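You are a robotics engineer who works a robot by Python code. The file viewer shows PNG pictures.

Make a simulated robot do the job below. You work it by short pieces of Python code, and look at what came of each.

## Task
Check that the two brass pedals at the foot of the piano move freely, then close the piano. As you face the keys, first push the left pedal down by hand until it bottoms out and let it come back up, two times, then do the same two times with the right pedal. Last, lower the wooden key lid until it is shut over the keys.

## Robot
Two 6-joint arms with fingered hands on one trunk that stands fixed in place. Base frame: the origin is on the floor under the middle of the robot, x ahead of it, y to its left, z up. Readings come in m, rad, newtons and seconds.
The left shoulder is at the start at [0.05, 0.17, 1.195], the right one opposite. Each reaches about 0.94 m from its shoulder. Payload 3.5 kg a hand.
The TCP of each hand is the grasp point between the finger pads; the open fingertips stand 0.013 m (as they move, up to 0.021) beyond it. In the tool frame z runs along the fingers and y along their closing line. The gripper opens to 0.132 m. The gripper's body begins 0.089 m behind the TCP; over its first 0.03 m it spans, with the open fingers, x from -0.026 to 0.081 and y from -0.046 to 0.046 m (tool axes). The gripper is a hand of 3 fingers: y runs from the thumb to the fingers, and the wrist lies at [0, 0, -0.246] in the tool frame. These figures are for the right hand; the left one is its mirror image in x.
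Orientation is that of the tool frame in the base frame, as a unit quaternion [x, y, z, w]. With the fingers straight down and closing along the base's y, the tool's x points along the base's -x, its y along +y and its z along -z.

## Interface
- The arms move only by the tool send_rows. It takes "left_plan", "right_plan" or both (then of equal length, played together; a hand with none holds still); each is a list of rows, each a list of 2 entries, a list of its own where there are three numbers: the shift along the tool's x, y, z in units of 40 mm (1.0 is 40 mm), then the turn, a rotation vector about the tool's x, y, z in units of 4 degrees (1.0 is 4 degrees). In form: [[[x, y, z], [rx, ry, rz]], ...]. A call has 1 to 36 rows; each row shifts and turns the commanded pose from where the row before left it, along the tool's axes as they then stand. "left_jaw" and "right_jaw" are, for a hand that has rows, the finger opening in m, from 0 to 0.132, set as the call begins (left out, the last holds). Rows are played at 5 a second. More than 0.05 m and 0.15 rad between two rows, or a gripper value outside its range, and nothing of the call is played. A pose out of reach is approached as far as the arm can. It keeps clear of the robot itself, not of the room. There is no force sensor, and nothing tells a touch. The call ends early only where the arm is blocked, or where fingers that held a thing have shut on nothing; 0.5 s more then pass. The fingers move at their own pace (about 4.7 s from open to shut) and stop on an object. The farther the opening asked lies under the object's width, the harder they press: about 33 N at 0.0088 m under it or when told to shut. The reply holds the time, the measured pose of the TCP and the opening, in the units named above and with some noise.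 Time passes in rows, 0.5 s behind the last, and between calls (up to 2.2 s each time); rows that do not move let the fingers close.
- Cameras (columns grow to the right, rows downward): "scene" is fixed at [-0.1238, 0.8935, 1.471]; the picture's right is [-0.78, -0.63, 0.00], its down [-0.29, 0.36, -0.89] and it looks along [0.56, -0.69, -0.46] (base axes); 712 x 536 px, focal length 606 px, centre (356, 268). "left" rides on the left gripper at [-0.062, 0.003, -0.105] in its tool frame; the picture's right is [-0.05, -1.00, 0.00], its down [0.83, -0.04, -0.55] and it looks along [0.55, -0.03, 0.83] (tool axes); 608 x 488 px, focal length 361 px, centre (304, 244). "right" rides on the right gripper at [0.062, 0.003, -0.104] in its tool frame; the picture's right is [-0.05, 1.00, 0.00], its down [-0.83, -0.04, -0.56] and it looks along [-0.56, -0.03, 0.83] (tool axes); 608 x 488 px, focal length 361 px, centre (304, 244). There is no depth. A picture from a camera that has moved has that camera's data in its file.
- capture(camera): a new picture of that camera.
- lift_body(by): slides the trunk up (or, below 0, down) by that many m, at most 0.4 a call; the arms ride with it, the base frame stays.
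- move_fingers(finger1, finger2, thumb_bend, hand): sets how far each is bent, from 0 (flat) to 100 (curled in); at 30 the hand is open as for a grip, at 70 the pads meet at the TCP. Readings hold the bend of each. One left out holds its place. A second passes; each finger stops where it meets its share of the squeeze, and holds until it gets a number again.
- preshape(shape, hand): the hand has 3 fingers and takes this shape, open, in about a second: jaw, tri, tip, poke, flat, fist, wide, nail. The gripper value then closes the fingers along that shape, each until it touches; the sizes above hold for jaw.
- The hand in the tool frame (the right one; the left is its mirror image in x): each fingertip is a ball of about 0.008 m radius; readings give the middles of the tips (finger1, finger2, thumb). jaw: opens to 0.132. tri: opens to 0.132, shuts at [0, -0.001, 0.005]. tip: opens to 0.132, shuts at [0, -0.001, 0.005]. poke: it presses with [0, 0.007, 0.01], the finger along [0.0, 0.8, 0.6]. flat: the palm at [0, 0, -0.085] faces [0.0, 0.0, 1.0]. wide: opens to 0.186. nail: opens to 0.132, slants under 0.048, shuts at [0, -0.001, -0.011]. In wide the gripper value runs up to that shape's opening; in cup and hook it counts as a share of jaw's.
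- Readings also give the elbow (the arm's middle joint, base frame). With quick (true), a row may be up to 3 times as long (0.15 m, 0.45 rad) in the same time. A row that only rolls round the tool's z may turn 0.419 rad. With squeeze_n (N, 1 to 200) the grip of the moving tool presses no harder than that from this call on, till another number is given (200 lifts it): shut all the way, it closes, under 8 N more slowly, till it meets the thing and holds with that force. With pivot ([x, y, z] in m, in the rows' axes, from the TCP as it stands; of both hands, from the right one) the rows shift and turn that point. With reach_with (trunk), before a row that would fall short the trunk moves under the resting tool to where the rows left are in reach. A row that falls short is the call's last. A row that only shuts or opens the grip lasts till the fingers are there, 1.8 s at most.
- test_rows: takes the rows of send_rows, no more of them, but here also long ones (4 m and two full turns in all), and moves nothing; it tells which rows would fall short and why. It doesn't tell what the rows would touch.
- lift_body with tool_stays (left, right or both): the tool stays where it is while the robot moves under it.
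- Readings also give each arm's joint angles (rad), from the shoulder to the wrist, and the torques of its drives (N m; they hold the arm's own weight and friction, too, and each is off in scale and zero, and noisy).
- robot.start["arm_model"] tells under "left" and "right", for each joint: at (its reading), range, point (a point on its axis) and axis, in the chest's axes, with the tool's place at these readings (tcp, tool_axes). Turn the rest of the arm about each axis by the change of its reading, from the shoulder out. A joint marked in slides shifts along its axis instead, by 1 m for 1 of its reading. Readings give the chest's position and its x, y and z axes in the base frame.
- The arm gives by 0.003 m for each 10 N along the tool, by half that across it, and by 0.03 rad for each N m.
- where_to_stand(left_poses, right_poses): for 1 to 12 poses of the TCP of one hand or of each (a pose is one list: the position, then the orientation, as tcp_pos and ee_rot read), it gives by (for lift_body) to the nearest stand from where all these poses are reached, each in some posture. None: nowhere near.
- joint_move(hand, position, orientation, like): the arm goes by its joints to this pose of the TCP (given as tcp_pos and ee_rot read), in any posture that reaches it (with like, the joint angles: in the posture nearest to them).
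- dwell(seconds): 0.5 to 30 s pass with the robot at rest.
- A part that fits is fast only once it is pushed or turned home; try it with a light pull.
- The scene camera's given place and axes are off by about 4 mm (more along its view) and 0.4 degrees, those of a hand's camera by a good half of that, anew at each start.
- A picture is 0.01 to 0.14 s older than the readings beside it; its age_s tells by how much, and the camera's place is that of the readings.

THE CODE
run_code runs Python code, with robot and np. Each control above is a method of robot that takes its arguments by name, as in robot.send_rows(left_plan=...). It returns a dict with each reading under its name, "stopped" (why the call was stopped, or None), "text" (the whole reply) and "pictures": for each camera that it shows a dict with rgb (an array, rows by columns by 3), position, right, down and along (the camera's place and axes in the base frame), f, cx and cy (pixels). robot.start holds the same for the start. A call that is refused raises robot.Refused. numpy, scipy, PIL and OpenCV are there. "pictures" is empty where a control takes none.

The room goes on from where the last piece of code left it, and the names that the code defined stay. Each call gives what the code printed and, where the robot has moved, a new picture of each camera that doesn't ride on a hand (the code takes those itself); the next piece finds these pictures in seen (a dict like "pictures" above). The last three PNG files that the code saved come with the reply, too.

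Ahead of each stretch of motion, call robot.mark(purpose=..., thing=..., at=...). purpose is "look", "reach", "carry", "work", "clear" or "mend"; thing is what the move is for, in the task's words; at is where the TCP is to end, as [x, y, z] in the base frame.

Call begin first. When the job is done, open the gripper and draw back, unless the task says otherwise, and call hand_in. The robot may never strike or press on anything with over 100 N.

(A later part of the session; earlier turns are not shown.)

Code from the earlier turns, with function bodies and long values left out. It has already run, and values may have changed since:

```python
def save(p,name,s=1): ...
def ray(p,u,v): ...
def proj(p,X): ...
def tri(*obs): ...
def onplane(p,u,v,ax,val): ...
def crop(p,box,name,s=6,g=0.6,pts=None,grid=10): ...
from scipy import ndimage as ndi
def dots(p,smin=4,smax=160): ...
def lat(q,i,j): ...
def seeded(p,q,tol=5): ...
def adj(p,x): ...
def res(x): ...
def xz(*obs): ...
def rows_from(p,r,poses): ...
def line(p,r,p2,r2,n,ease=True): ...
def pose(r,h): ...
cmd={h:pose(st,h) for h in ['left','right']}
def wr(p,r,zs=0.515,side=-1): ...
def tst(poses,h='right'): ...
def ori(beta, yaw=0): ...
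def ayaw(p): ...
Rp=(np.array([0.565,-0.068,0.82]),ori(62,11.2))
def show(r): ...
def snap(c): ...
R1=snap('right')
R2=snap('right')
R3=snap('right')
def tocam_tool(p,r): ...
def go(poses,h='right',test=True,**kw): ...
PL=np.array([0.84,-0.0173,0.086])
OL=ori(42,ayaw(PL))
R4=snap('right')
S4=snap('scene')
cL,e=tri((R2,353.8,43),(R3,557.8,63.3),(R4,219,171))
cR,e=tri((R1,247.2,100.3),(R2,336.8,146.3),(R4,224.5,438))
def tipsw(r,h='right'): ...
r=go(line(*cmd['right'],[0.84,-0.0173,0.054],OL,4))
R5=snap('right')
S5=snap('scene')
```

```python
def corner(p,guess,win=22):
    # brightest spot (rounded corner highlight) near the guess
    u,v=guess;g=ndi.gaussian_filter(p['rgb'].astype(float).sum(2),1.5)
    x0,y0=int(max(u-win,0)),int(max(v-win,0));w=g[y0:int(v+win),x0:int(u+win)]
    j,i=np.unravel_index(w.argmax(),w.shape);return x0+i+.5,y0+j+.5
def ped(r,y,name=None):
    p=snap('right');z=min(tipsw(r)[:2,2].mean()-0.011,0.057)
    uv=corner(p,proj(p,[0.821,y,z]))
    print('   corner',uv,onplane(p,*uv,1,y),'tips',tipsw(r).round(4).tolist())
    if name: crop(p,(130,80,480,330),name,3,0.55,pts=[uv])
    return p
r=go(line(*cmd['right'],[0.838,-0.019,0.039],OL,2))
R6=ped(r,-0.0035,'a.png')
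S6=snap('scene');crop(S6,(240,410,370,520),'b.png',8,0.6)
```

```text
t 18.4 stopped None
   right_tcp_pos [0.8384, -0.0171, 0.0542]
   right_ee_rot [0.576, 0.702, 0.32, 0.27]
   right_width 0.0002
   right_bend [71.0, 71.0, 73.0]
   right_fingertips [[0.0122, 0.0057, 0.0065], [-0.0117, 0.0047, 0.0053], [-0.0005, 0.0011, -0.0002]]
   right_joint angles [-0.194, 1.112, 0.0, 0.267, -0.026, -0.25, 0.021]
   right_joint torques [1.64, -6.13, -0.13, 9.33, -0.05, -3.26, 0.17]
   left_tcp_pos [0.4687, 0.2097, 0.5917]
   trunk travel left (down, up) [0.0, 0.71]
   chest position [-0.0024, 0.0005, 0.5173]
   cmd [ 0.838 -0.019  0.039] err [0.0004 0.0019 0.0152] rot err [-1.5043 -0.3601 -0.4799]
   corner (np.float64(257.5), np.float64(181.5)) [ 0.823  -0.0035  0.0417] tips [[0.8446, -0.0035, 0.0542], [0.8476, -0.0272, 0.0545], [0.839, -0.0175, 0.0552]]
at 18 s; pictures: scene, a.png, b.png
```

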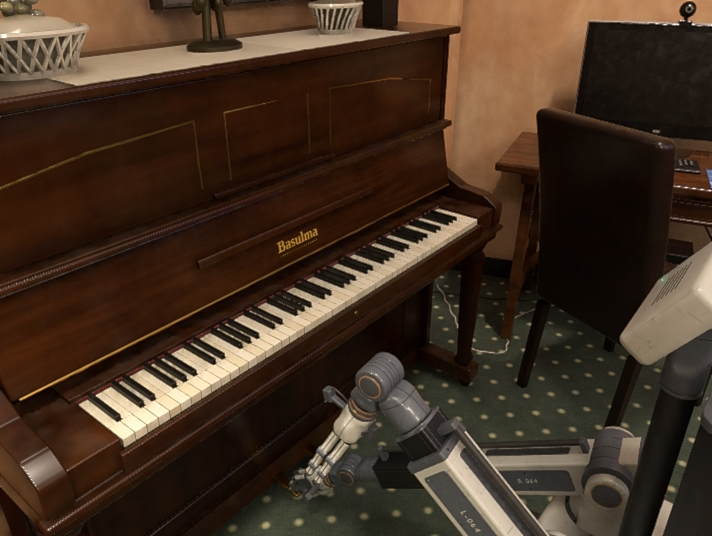

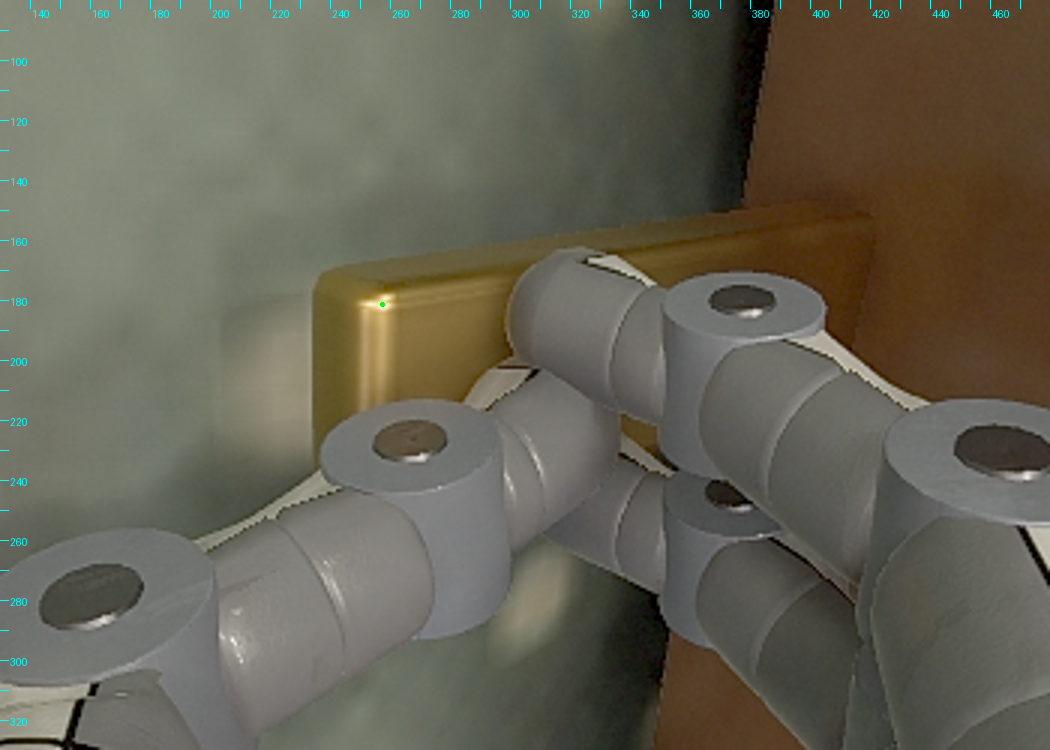

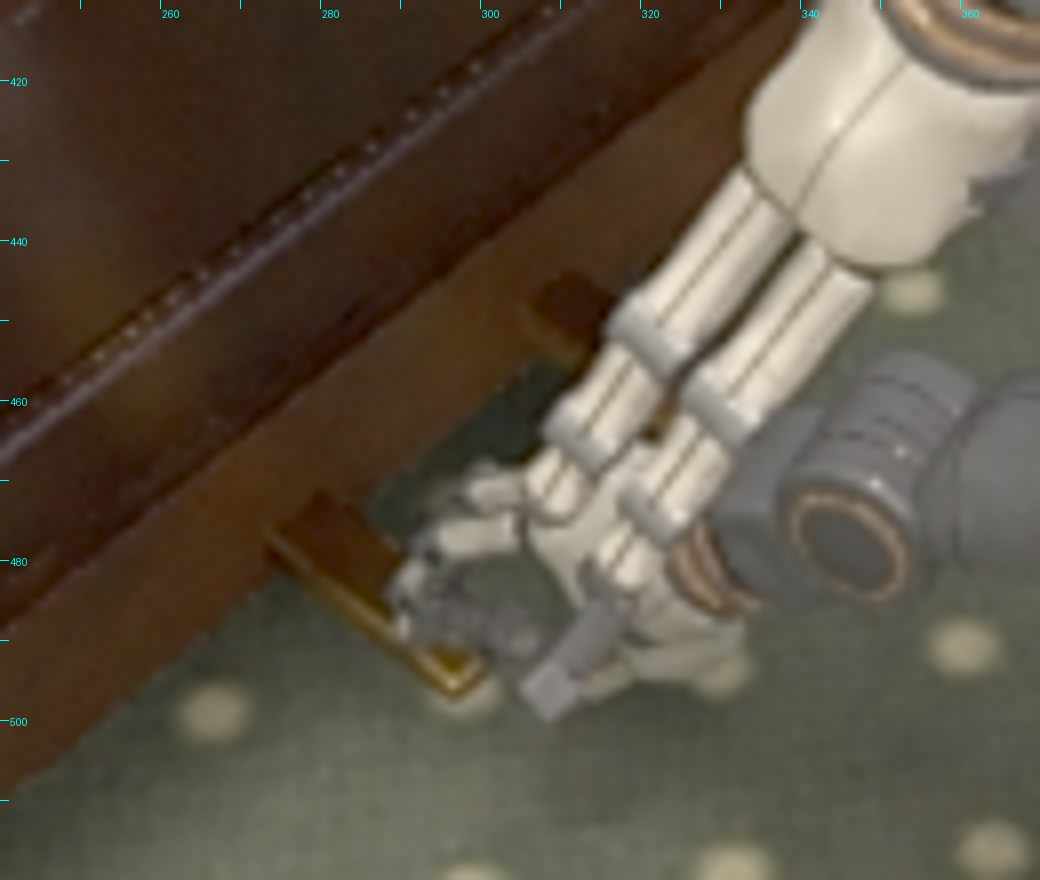

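```python
print(wr([0.836,-0.019,0.026],OL,0.516))
r=go(line(*cmd['right'],[0.836,-0.019,0.026],OL,2))
R7=ped(r,-0.0035,'a.png')
S7=snap('scene');crop(S7,(240,410,370,520),'b.png',8,0.6)
```

```text
(np.float64(0.698), np.float64(-27.8))
t 19.3 stopped None
   right_tcp_pos [0.8363, -0.0177, 0.0465]
   right_ee_rot [0.575, 0.701, 0.323, 0.272]
   right_width 0.0002
   right_bend [70.0, 70.0, 73.0]
   right_fingertips [[0.0126, 0.0072, 0.0062], [-0.0121, 0.0065, 0.0064], [-0.0003, 0.0016, 0.0003]]
   right_joint angles [-0.194, 1.098, 0.0, 0.269, -0.035, -0.225, 0.028]
   right_joint torques [2.77, -13.36, -0.15, 13.19, 0.09, -4.56, 0.18]
   left_tcp_pos [0.4682, 0.2097, 0.5932]
   trunk travel left (down, up) [0.0, 0.71]
   chest position [-0.0013, -0.0005, 0.5174]
   cmd [ 0.836 -0.019  0.026] err [0.0003 0.0013 0.0205] rot err [-1.9451 -0.3153 -0.4768]
   corner (np.float64(264.5), np.float64(179.5)) [ 0.8215 -0.0035  0.0372] tips [[0.8431, -0.0035, 0.0479], [0.8475, -0.0278, 0.0475], [0.8376, -0.0177, 0.0475]]
at 19 s; pictures: scene, a.png, b.png
```

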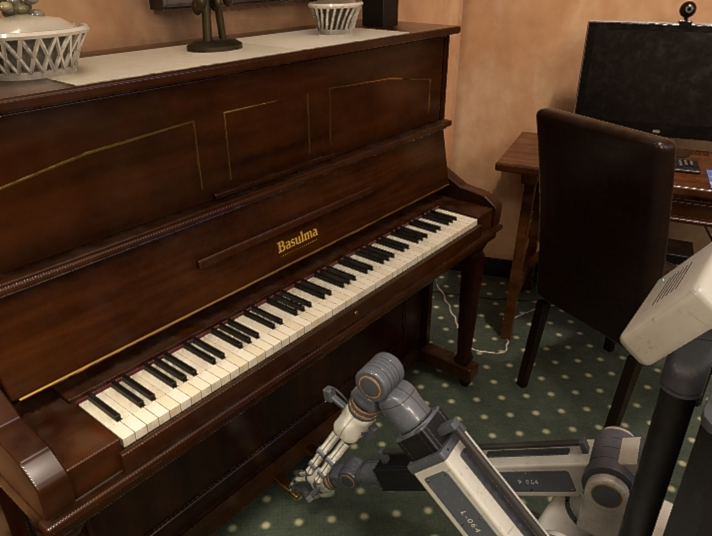

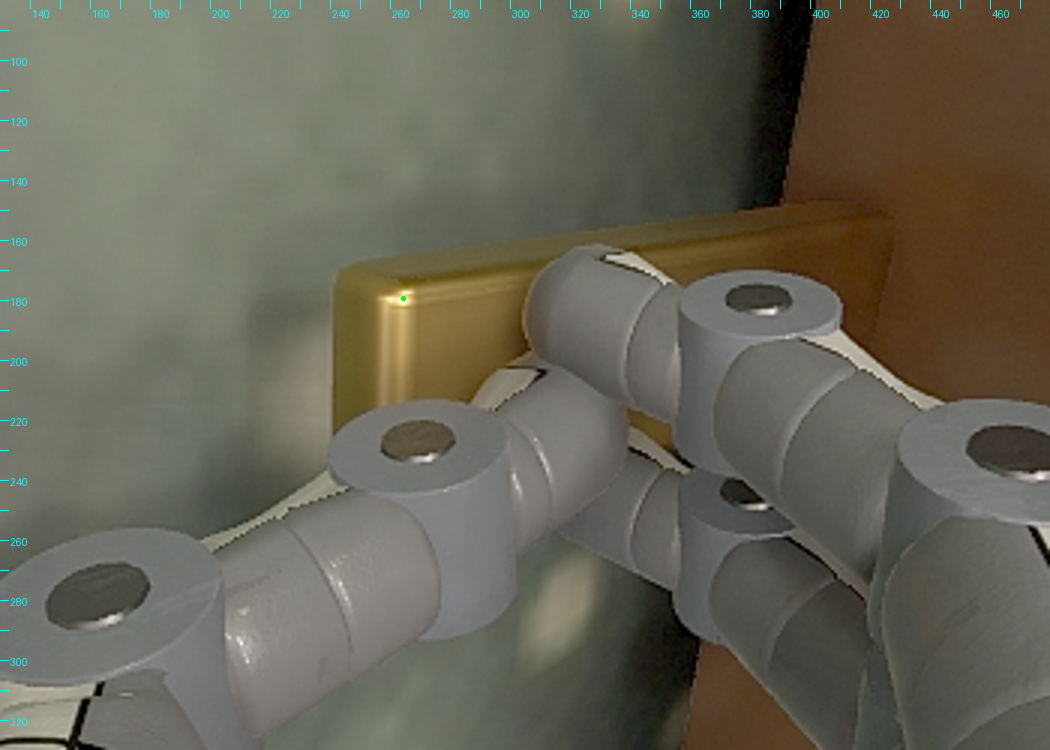

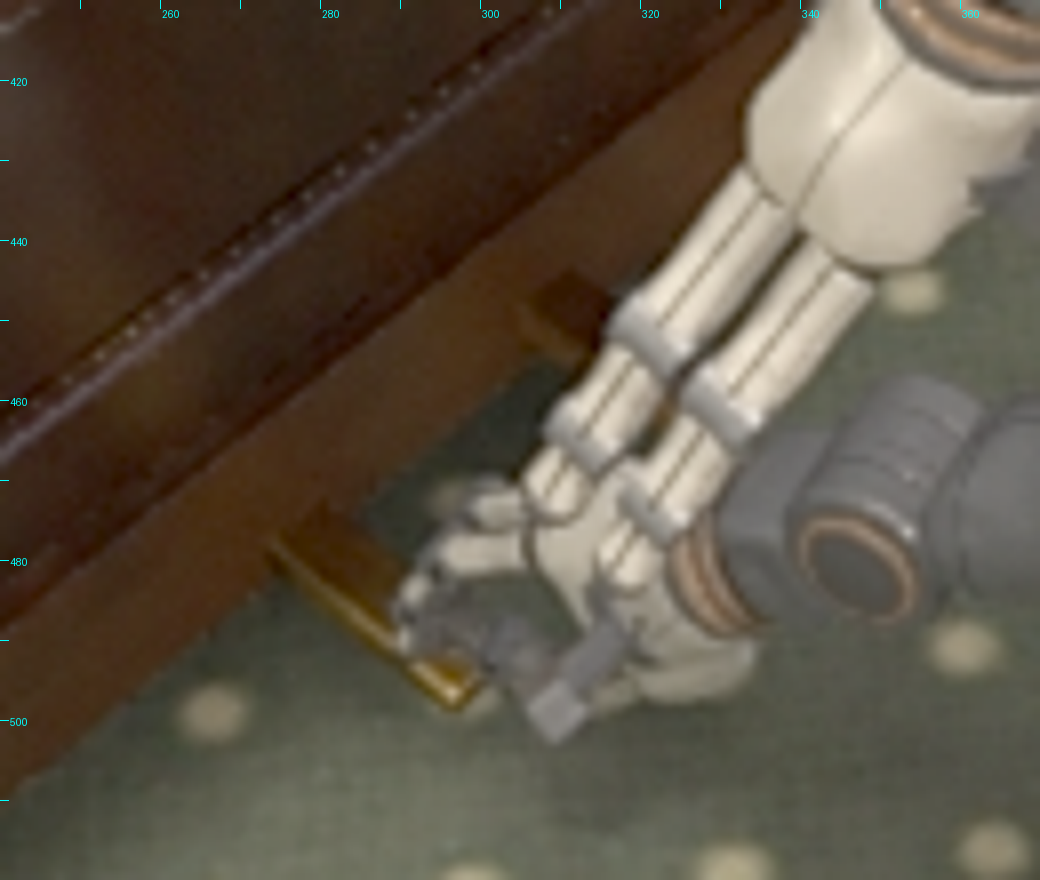

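```python
OL2=ori(40,ayaw(PL));print(wr([0.834,-0.019,0.018],OL2,0.516))
r=go(line(*cmd['right'],[0.834,-0.019,0.018],OL2,2))
R8=ped(r,-0.0035,'a.png')
S8=snap('scene');crop(S8,(240,410,370,520),'b.png',8,0.6)
def edgev(p,us,v0,v1):
    a=p['rgb'].astype(float);out=[]
    for u in us:
        col=a[v0:v1,u,0]-a[v0:v1,u,1]*1.0
        out.append(col.round().astype(int).tolist())
    return out
for p in (S4,S5,S6,S7,S8):
    a=p['rgb'].astype(float)
    w=np.clip(a[484:502,293:299,0]-a[484:502,293:299,1],0,None).mean(1)
    print(w.round().astype(int))
```

```text
(np.float64(0.698), np.float64(-29.1))
t 20.1 stopped None
   right_tcp_pos [0.8326, -0.0188, 0.0439]
   right_ee_rot [0.568, 0.695, 0.339, 0.283]
   right_width 0.0002
   right_bend [68.0, 68.0, 74.0]
   right_fingertips [[0.0124, 0.0095, 0.0074], [-0.0117, 0.0114, 0.0069], [-0.0004, 0.004, -0.0013]]
   right_joint angles [-0.19, 1.075, 0.0, 0.265, -0.003, -0.164, -0.005]
   right_joint torques [4.84, -22.3, -0.15, 25.37, 0.02, -6.31, 0.22]
   left_tcp_pos [0.4677, 0.2097, 0.5936]
   trunk travel left (down, up) [0.0, 0.71]
   chest position [-0.0017, -0.0004, 0.5174]
   cmd [ 0.834 -0.019  0.018] err [-0.0014  0.0002  0.0259] rot err [-2.3931 -0.054  -0.564 ]
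   corner (np.float64(277.5), np.float64(178.5)) [ 0.8232 -0.0035  0.0354] tips [[0.8416, -0.0043, 0.0468], [0.8471, -0.0278, 0.0488], [0.8341, -0.0189, 0.0479]]
[ 8 12 14 15 16 17 18 17 12  9  6  6  6  5  4  1  0  0]
[ 2  2  4  6 10 13 16 18 17 13  9  7  6  5  3  2  0  0]
[ 2  2  2  2  3  5  7 12 16 18 17 15 11  6  3  1  0  0]
[ 3  3  3  4  4  4  5  8 13 18 20 21 18 12  7  3  0  0]
[ 2  2  2  3  3  4  4  7 12 17 20 20 18 12  6  2  0  0]
at 20 s; pictures: scene, a.png, b.png
```

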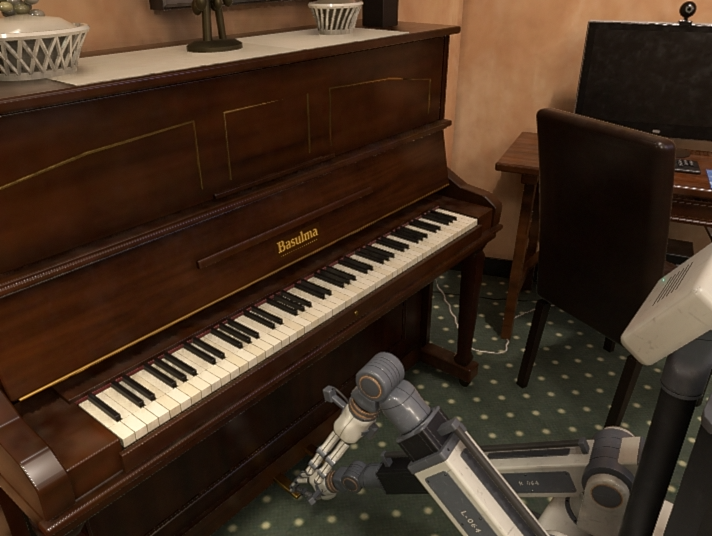

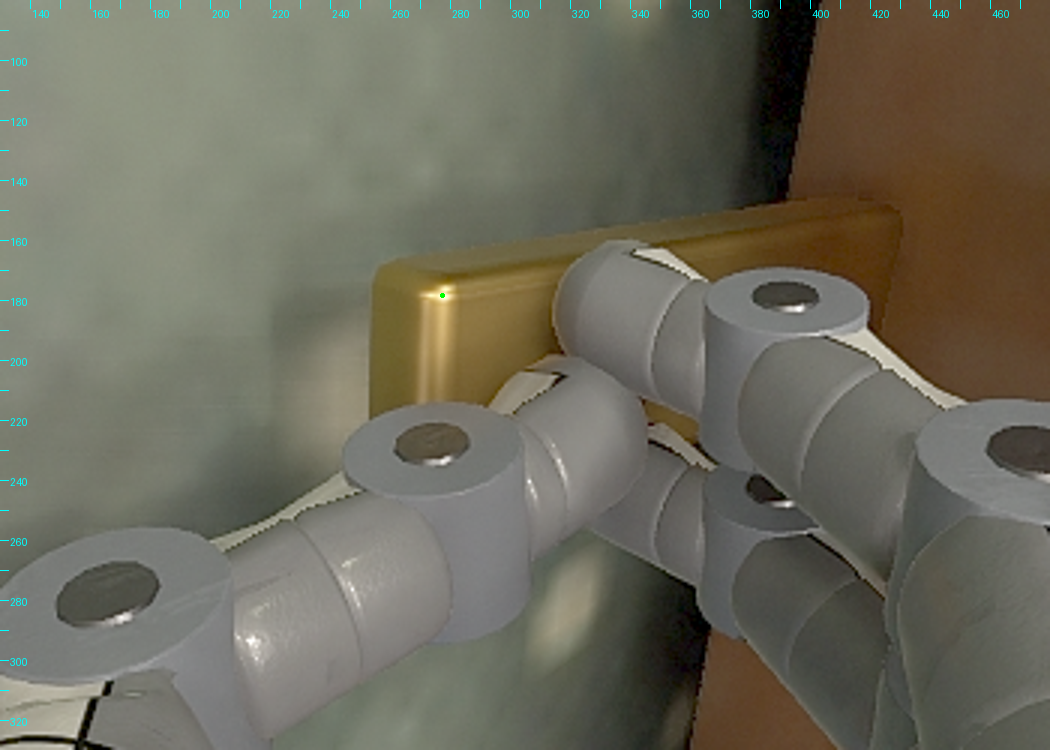

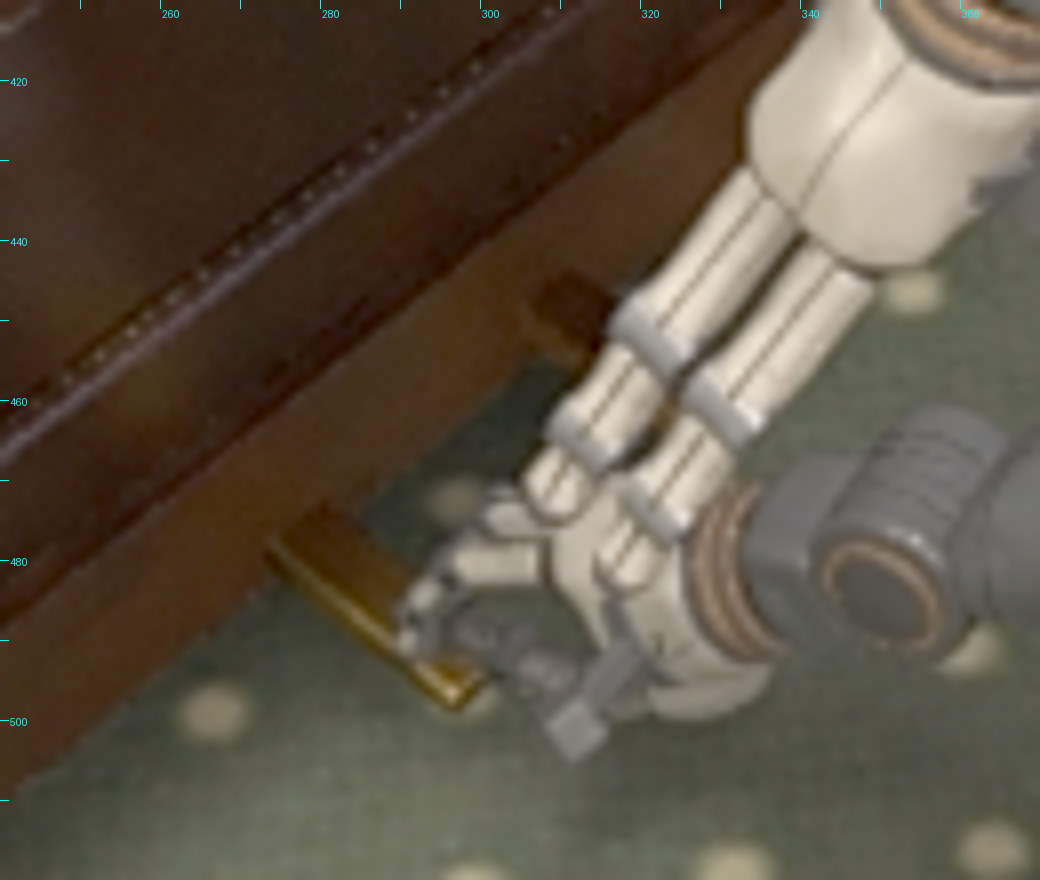

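```python
def prof(p):
    a=p['rgb'].astype(float);return np.clip(a[484:502,293:299,0]-a[484:502,293:299,1],0,None).mean(1).round().astype(int)
UPL=[0.84,-0.019,0.082]
robot.mark(purpose='work',thing='left pedal',at=UPL)
r=go(line(*cmd['right'],UPL,OL,5))
R9=ped(r,-0.0035,'a.png');S9=snap('scene');print(prof(S9),prof(S4))
```

```text
t 21.6 stopped None
   right_tcp_pos [0.8393, -0.0183, 0.0813]
   right_ee_rot [0.582, 0.704, 0.314, 0.26]
   right_width 0.0002
   right_bend [71.0, 71.0, 73.0]
   right_fingertips [[0.0119, 0.0037, 0.0058], [-0.0118, 0.0046, 0.0061], [0.0002, -0.0008, 0.0012]]
   right_joint angles [-0.188, 1.159, 0.0, 0.257, 0.005, -0.316, -0.005]
   right_joint torques [0.63, 21.49, -0.14, -10.82, 0.13, 0.66, 0.0]
   left_tcp_pos [0.4685, 0.2113, 0.5916]
   trunk travel left (down, up) [0.0, 0.71]
   chest position [0.0007, -0.0, 0.5171]
   cmd [ 0.84  -0.019  0.082] err [-0.0007  0.0007 -0.0007] rot err [-0.1035 -0.1088  0.0528]
   corner (np.float64(226.5), np.float64(169.5)) [ 0.8211 -0.0035  0.0577] tips [[0.8437, -0.0053, 0.0802], [0.849, -0.0285, 0.0807], [0.8396, -0.018, 0.0799]]
[10 12 14 16 17 18 19 18 14  9  6  6  6  6  4  2  0  0] [ 8 12 14 15 16 17 18 17 12  9  6  6  6  5  4  1  0  0]
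at 22 s; pictures: scene, a.png
```

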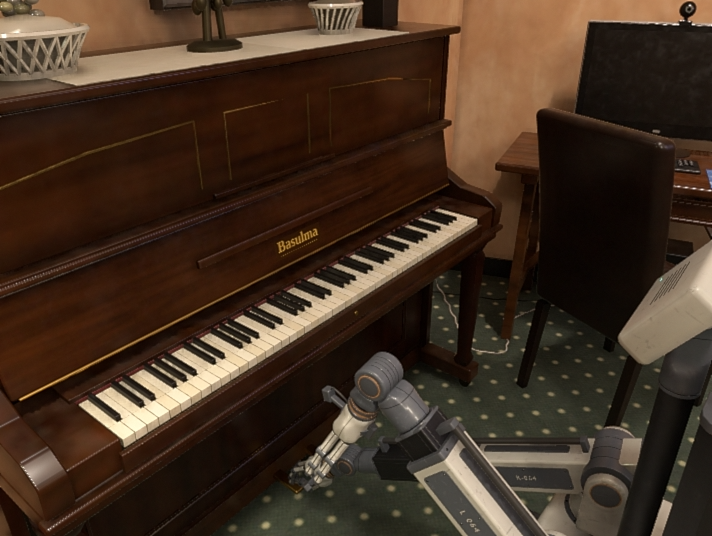

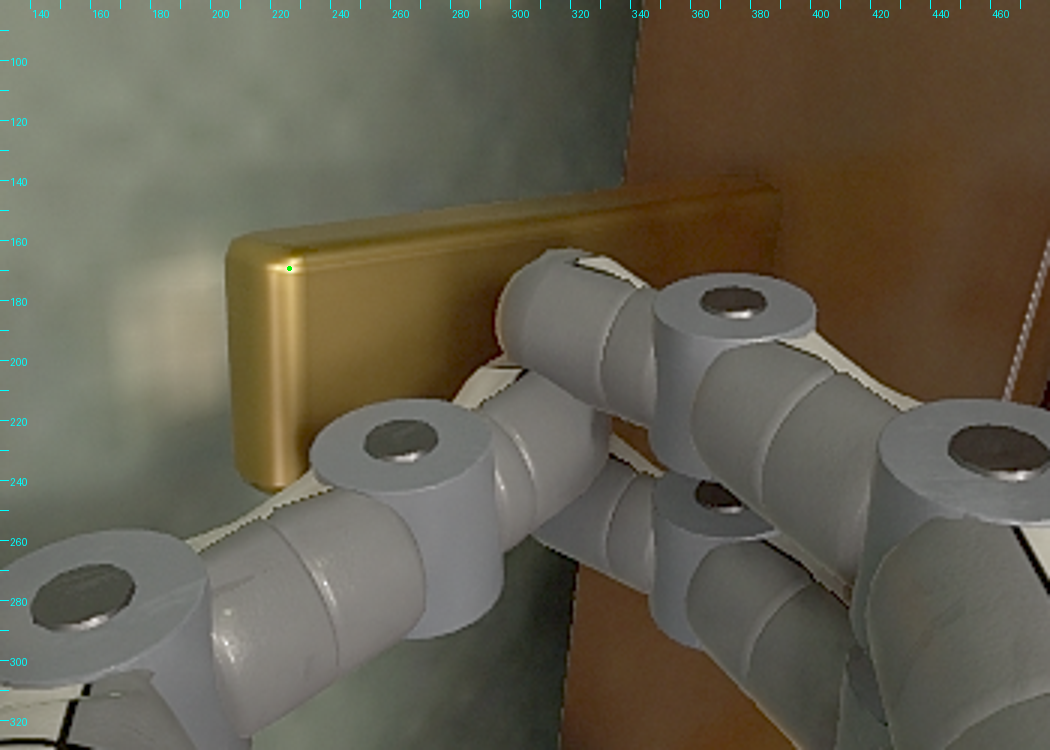

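```python
DNL=[0.8355,-0.019,0.024]
robot.mark(purpose='work',thing='left pedal',at=[0.836,-0.018,0.046])
r=go(line(*cmd['right'],DNL,OL,7))
R10=ped(r,-0.0035,'a.png');S10=snap('scene');print(prof(S10),prof(S8))
```

```text
t 23.9 stopped None
   right_tcp_pos [0.836, -0.0191, 0.046]
   right_ee_rot [0.576, 0.7, 0.323, 0.273]
   right_width 0.0002
   right_bend [69.0, 69.0, 75.0]
   right_fingertips [[0.0119, 0.0077, 0.0072], [-0.0128, 0.0097, 0.0069], [-0.0007, 0.0013, -0.0009]]
   right_joint angles [-0.192, 1.096, 0.0, 0.269, -0.031, -0.223, 0.026]
   right_joint torques [-0.49, -15.5, -0.22, 13.72, 0.44, -4.97, 0.09]
   left_tcp_pos [0.4673, 0.2111, 0.5933]
   trunk travel left (down, up) [0.0, 0.71]
   chest position [-0.0011, 0.0005, 0.5178]
   cmd [ 0.8355 -0.019   0.024 ] err [ 0.0005 -0.0001  0.022 ] rot err [-2.0177 -0.4616 -0.3654]
   corner (np.float64(265.5), np.float64(175.5)) [ 0.8236 -0.0035  0.0338] tips [[0.844, -0.0054, 0.0472], [0.8497, -0.0295, 0.0491], [0.8363, -0.0197, 0.0476]]
[ 2  2  2  2  2  3  5  9 14 18 20 21 18 12  6  2  1  0] [ 2  2  2  3  3  4  4  7 12 17 20 20 18 12  6  2  0  0]
at 24 s; pictures: scene, a.png
```

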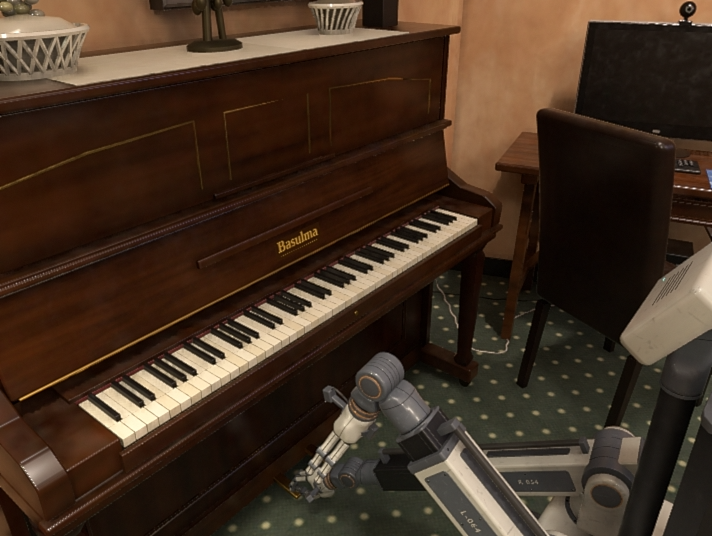

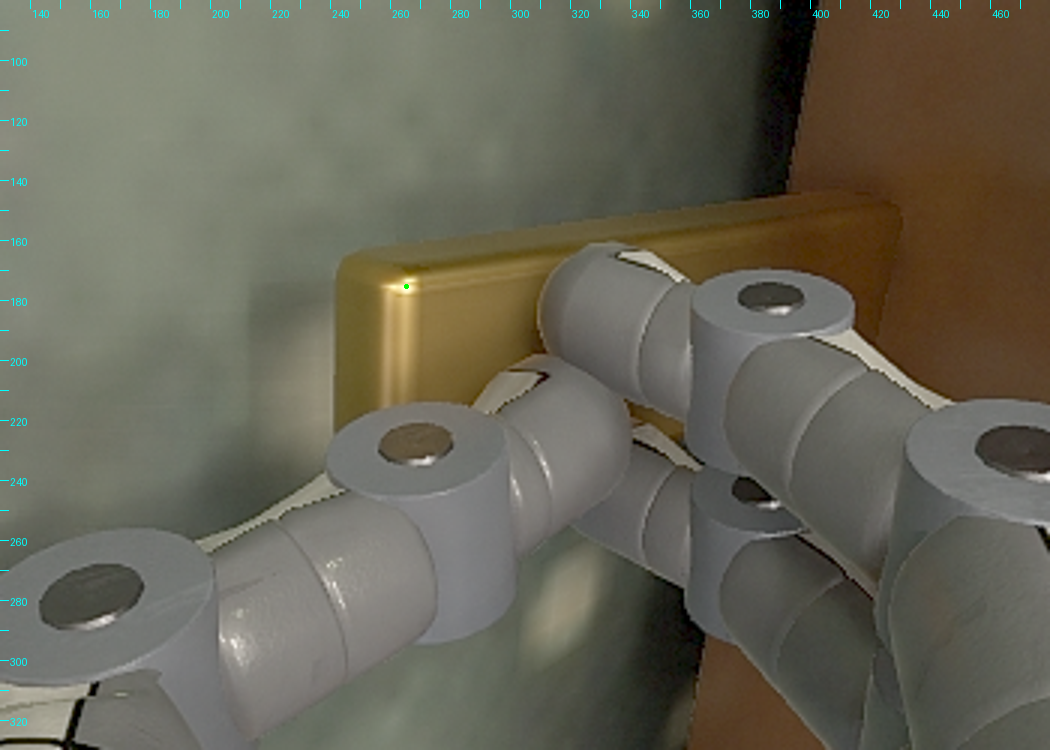

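```python
robot.mark(purpose='clear',thing='left pedal',at=[0.84,-0.019,0.086])
r=go(line(*cmd['right'],[0.84,-0.019,0.086],OL,5))
print(prof(snap('scene')),prof(S4))
UPR=np.array([0.841,-0.1575,0.084]);OR=ori(42,ayaw(UPR))
robot.mark(purpose='reach',thing='right pedal',at=UPR.tolist())
r=go(line(*cmd['right'],UPR,OR,6))
R11=ped(r,-0.1432,'a.png');save(R11,'b.png',1.5)
S11=snap('scene');crop(S11,(240,410,370,520),'c.png',8,0.6)
```

```text
t 25.4 stopped None
   right_tcp_pos [0.84, -0.0183, 0.087]
   right_ee_rot [0.582, 0.704, 0.313, 0.26]
   right_width 0.0002
   right_bend [72.0, 72.0, 73.0]
   right_fingertips [[0.012, 0.0036, 0.0045], [-0.012, 0.0032, 0.0062], [0.0007, -0.0007, 0.0008]]
   right_joint angles [-0.188, 1.169, 0.0, 0.255, -0.003, -0.33, 0.002]
   right_joint torques [0.43, 20.84, -0.22, -11.05, 0.1, 0.74, 0.01]
   left_tcp_pos [0.4695, 0.2111, 0.5906]
   trunk travel left (down, up) [0.0, 0.71]
   chest position [0.0, -0.001, 0.5174]
   cmd [ 0.84  -0.019  0.086] err [0.     0.0007 0.001 ] rot err [-0.0228 -0.1754  0.0231]
[13 14 15 16 18 19 20 18 14  8  6  6  6  6  4  2  0  0] [ 8 12 14 15 16 17 18 17 12  9  6  6  6  5  4  1  0  0]
t 27.4 stopped None
   right_tcp_pos [0.8413, -0.1563, 0.0854]
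   right_ee_rot [0.639, 0.653, 0.29, 0.284]
   right_width 0.0002
   right_bend [71.0, 71.0, 73.0]
   right_fingertips [[0.0127, 0.0043, 0.0057], [-0.0119, 0.0045, 0.0055], [0.0004, -0.0019, -0.0001]]
   right_joint angles [-0.017, 1.159, 0.0, 0.244, 0.007, -0.323, -0.01]
   right_joint torques [-0.27, 21.06, -0.16, -11.86, -0.04, 0.71, 0.07]
   left_tcp_pos [0.4696, 0.2111, 0.5903]
   trunk travel left (down, up) [0.0, 0.71]
   chest position [0.0, -0.0011, 0.5174]
   cmd [ 0.841  -0.1575  0.084 ] err [0.0003 0.0012 0.0014] rot err [ 0.0916  0.2335 -0.2325]
   corner (np.float64(213.5), np.float64(184.5)) [ 0.8203 -0.1432  0.0602] tips [[0.8481, -0.1434, 0.0848], [0.8487, -0.168, 0.0851], [0.8399, -0.1559, 0.0841]]
at 27 s; pictures: scene, a.png, b.png, c.png
```

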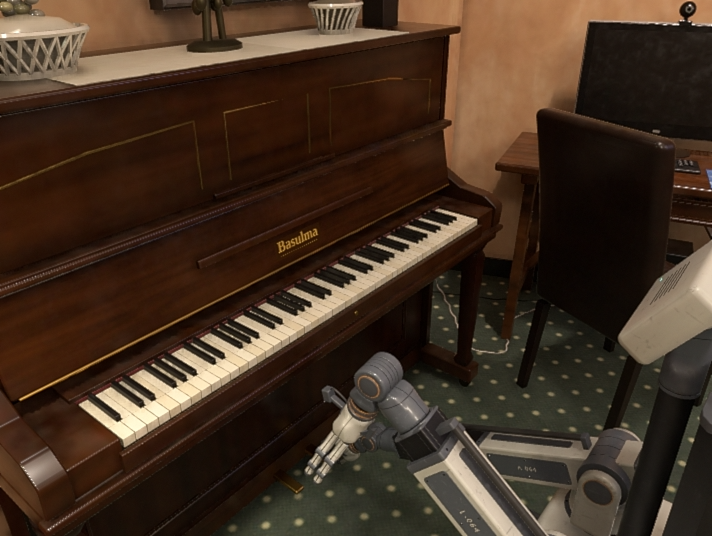

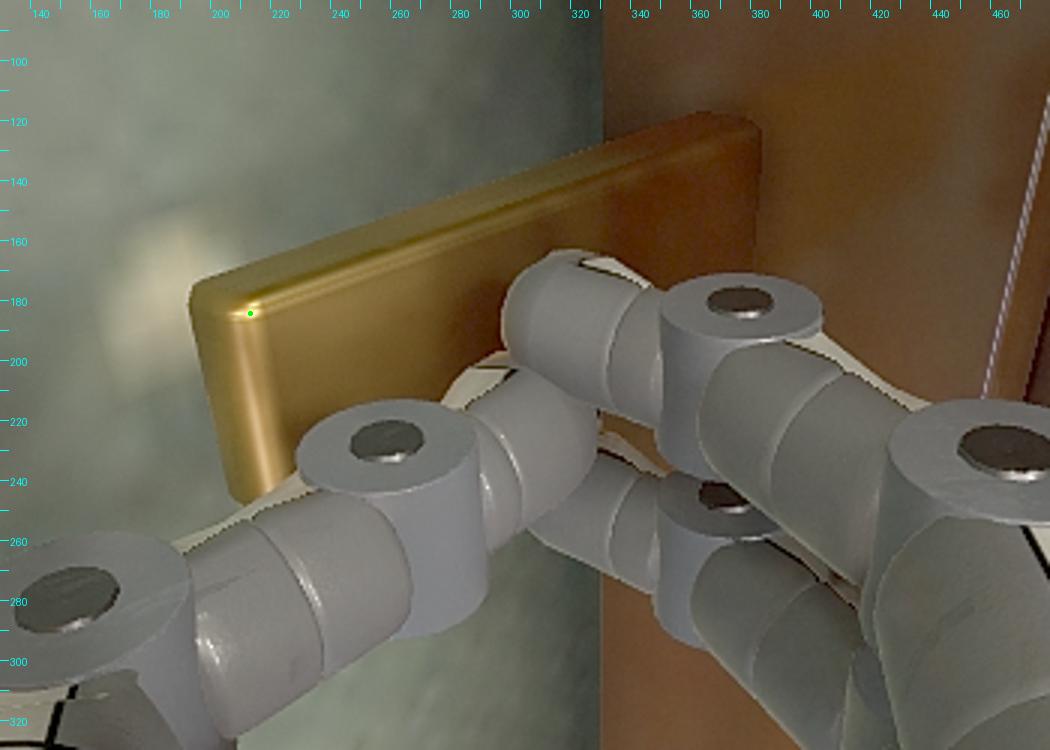

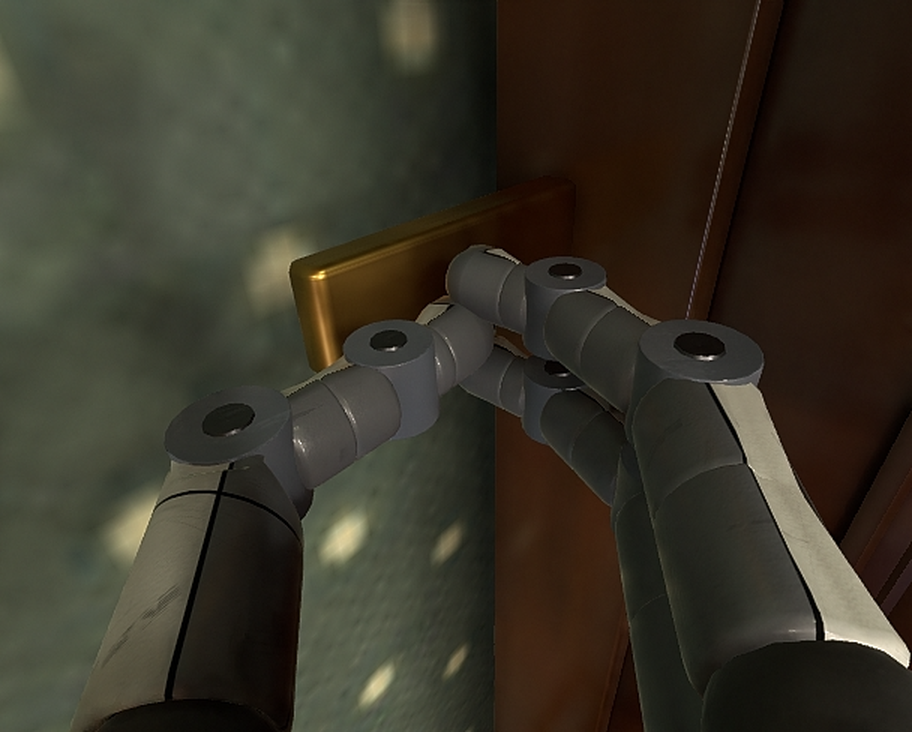

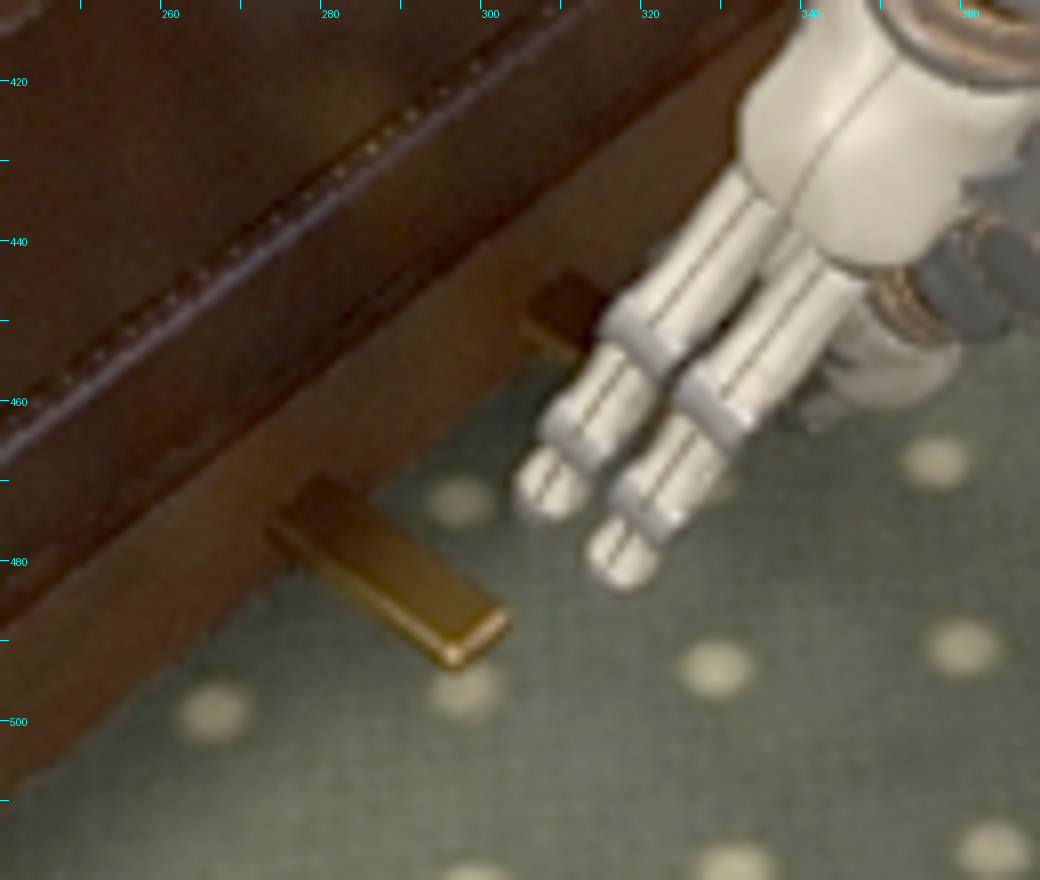

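```python
DNR=[0.838,-0.158,0.023]
robot.mark(purpose='work',thing='right pedal',at=[0.838,-0.157,0.046])
r=go(line(*cmd['right'],DNR,OR,7))
R12=ped(r,-0.1432,'a.png')
```

```text
t 29.2 stopped None
   right_tcp_pos [0.8383, -0.157, 0.0462]
   right_ee_rot [0.634, 0.647, 0.303, 0.297]
   right_width 0.0002
   right_bend [70.0, 70.0, 74.0]
   right_fingertips [[0.0121, 0.0068, 0.0059], [-0.0119, 0.0078, 0.006], [0.0006, 0.0018, -0.0006]]
   right_joint angles [-0.016, 1.086, 0.0, 0.257, 0.019, -0.213, -0.024]
   right_joint torques [3.51, -19.22, -0.22, 24.4, -0.08, -5.4, 0.03]
   left_tcp_pos [0.4678, 0.2105, 0.5938]
   trunk travel left (down, up) [0.0, 0.71]
   chest position [-0.0016, 0.0005, 0.5175]
   cmd [ 0.838 -0.158  0.023] err [0.0003 0.001  0.0232] rot err [-2.1952  0.1881 -0.1716]
   corner (np.float64(256.5), np.float64(191.5)) [ 0.8232 -0.1432  0.0347] tips [[0.8469, -0.1447, 0.0476], [0.8481, -0.1687, 0.0484], [0.839, -0.1564, 0.048]]
at 29 s; pictures: scene, a.png
```

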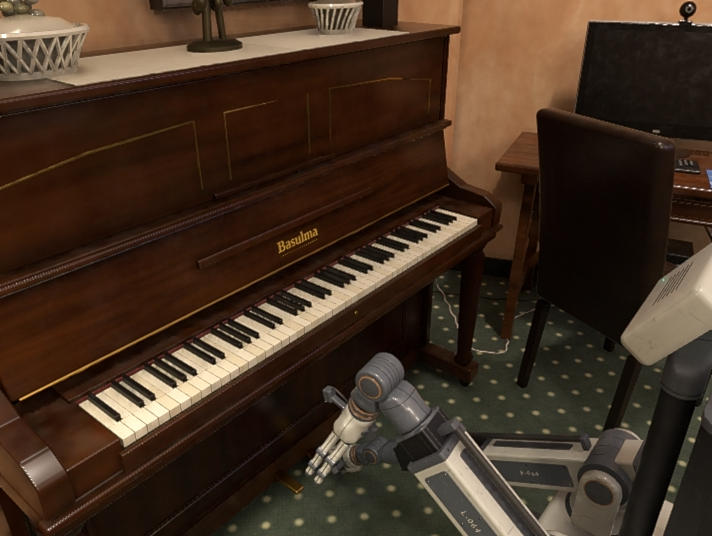

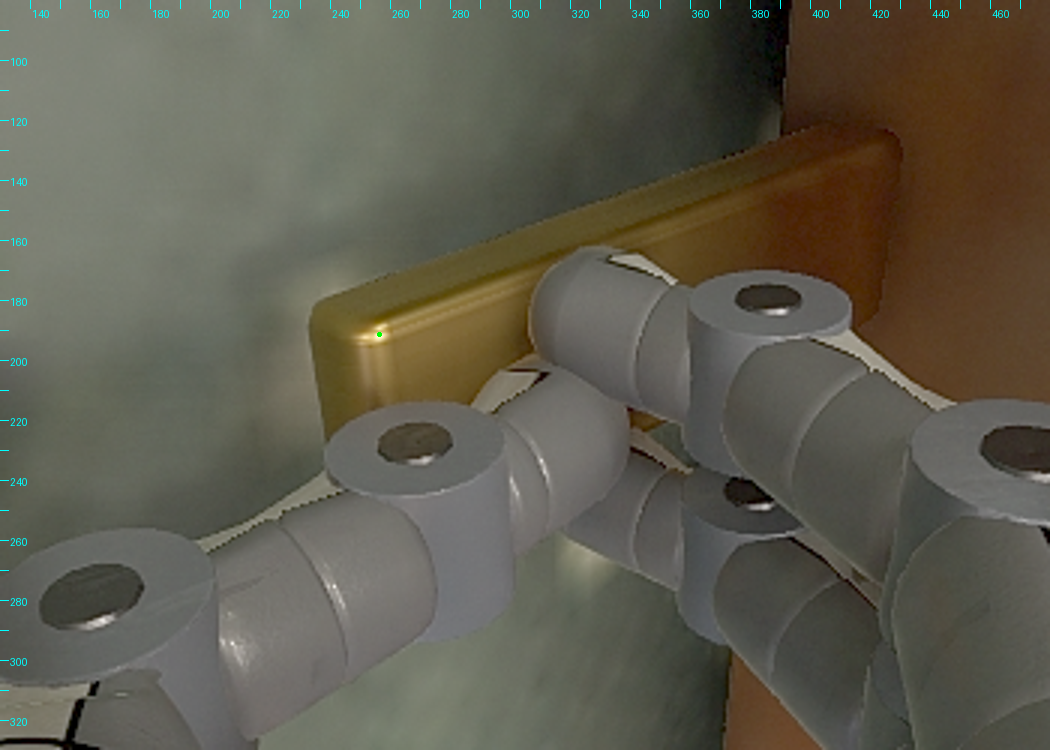

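```python
UPR=np.array([0.841,-0.158,0.082])
robot.mark(purpose='work',thing='right pedal',at=UPR.tolist())
r=go(line(*cmd['right'],UPR,OR,5))
R13=ped(r,-0.1432,'a.png')
c=onplane(R13,*corner(R13,proj(R13,[0.821,-0.1432,0.057])),1,-0.1432)
assert c[2]>0.054
robot.mark(purpose='work',thing='right pedal',at=[0.838,-0.157,0.046])
r=go(line(*cmd['right'],[0.838,-0.158,0.021],OR,7))
R14=ped(r,-0.1432,'b.png')
```

```text
t 30.6 stopped None
   right_tcp_pos [0.8403, -0.1586, 0.0819]
   right_ee_rot [0.64, 0.653, 0.29, 0.284]
   right_width 0.0002
   right_bend [72.0, 72.0, 73.0]
   right_fingertips [[0.0113, 0.0031, 0.0045], [-0.0119, 0.0037, 0.0055], [0.0001, -0.0011, 0.0013]]
   right_joint angles [-0.014, 1.154, 0.0, 0.244, 0.012, -0.318, -0.017]
   right_joint torques [0.42, 20.44, -0.13, -11.43, 0.02, 0.73, 0.03]
   left_tcp_pos [0.4697, 0.2116, 0.5924]
   trunk travel left (down, up) [0.0, 0.71]
   chest position [0.0002, -0.0, 0.517]
   cmd [ 0.841 -0.158  0.082] err [-0.0007 -0.0006 -0.0001] rot err [ 0.1242  0.2001 -0.1577]
   corner (np.float64(218.5), np.float64(180.5)) [ 0.8207 -0.1432  0.0596] tips [[0.8455, -0.1472, 0.0812], [0.8471, -0.1704, 0.081], [0.8405, -0.1585, 0.0802]]
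t 32.9 stopped None
   right_tcp_pos [0.8383, -0.1581, 0.0462]
   right_ee_rot [0.633, 0.647, 0.303, 0.298]
   right_width 0.0002
   right_bend [70.0, 70.0, 73.0]
   right_fingertips [[0.0123, 0.0078, 0.0066], [-0.012, 0.0071, 0.0068], [0.0002, 0.0023, -0.0002]]
   right_joint angles [-0.014, 1.086, 0.0, 0.257, 0.019, -0.209, -0.023]
   right_joint torques [2.02, -21.57, -0.12, 27.76, -0.05, -5.81, 0.03]
   left_tcp_pos [0.4668, 0.2106, 0.5931]
   trunk travel left (down, up) [0.0, 0.71]
   chest position [-0.0005, -0.0002, 0.5183]
   cmd [ 0.838 -0.158  0.021] err [ 0.0003 -0.0001  0.0252] rot err [-2.3021  0.1467 -0.2794]
   corner (np.float64(255.5), np.float64(190.5)) [ 0.8213 -0.1432  0.0376] tips [[0.8481, -0.1456, 0.048], [0.8483, -0.1699, 0.0473], [0.8396, -0.1579, 0.0481]]
at 33 s; pictures: scene, a.png, b.png
```

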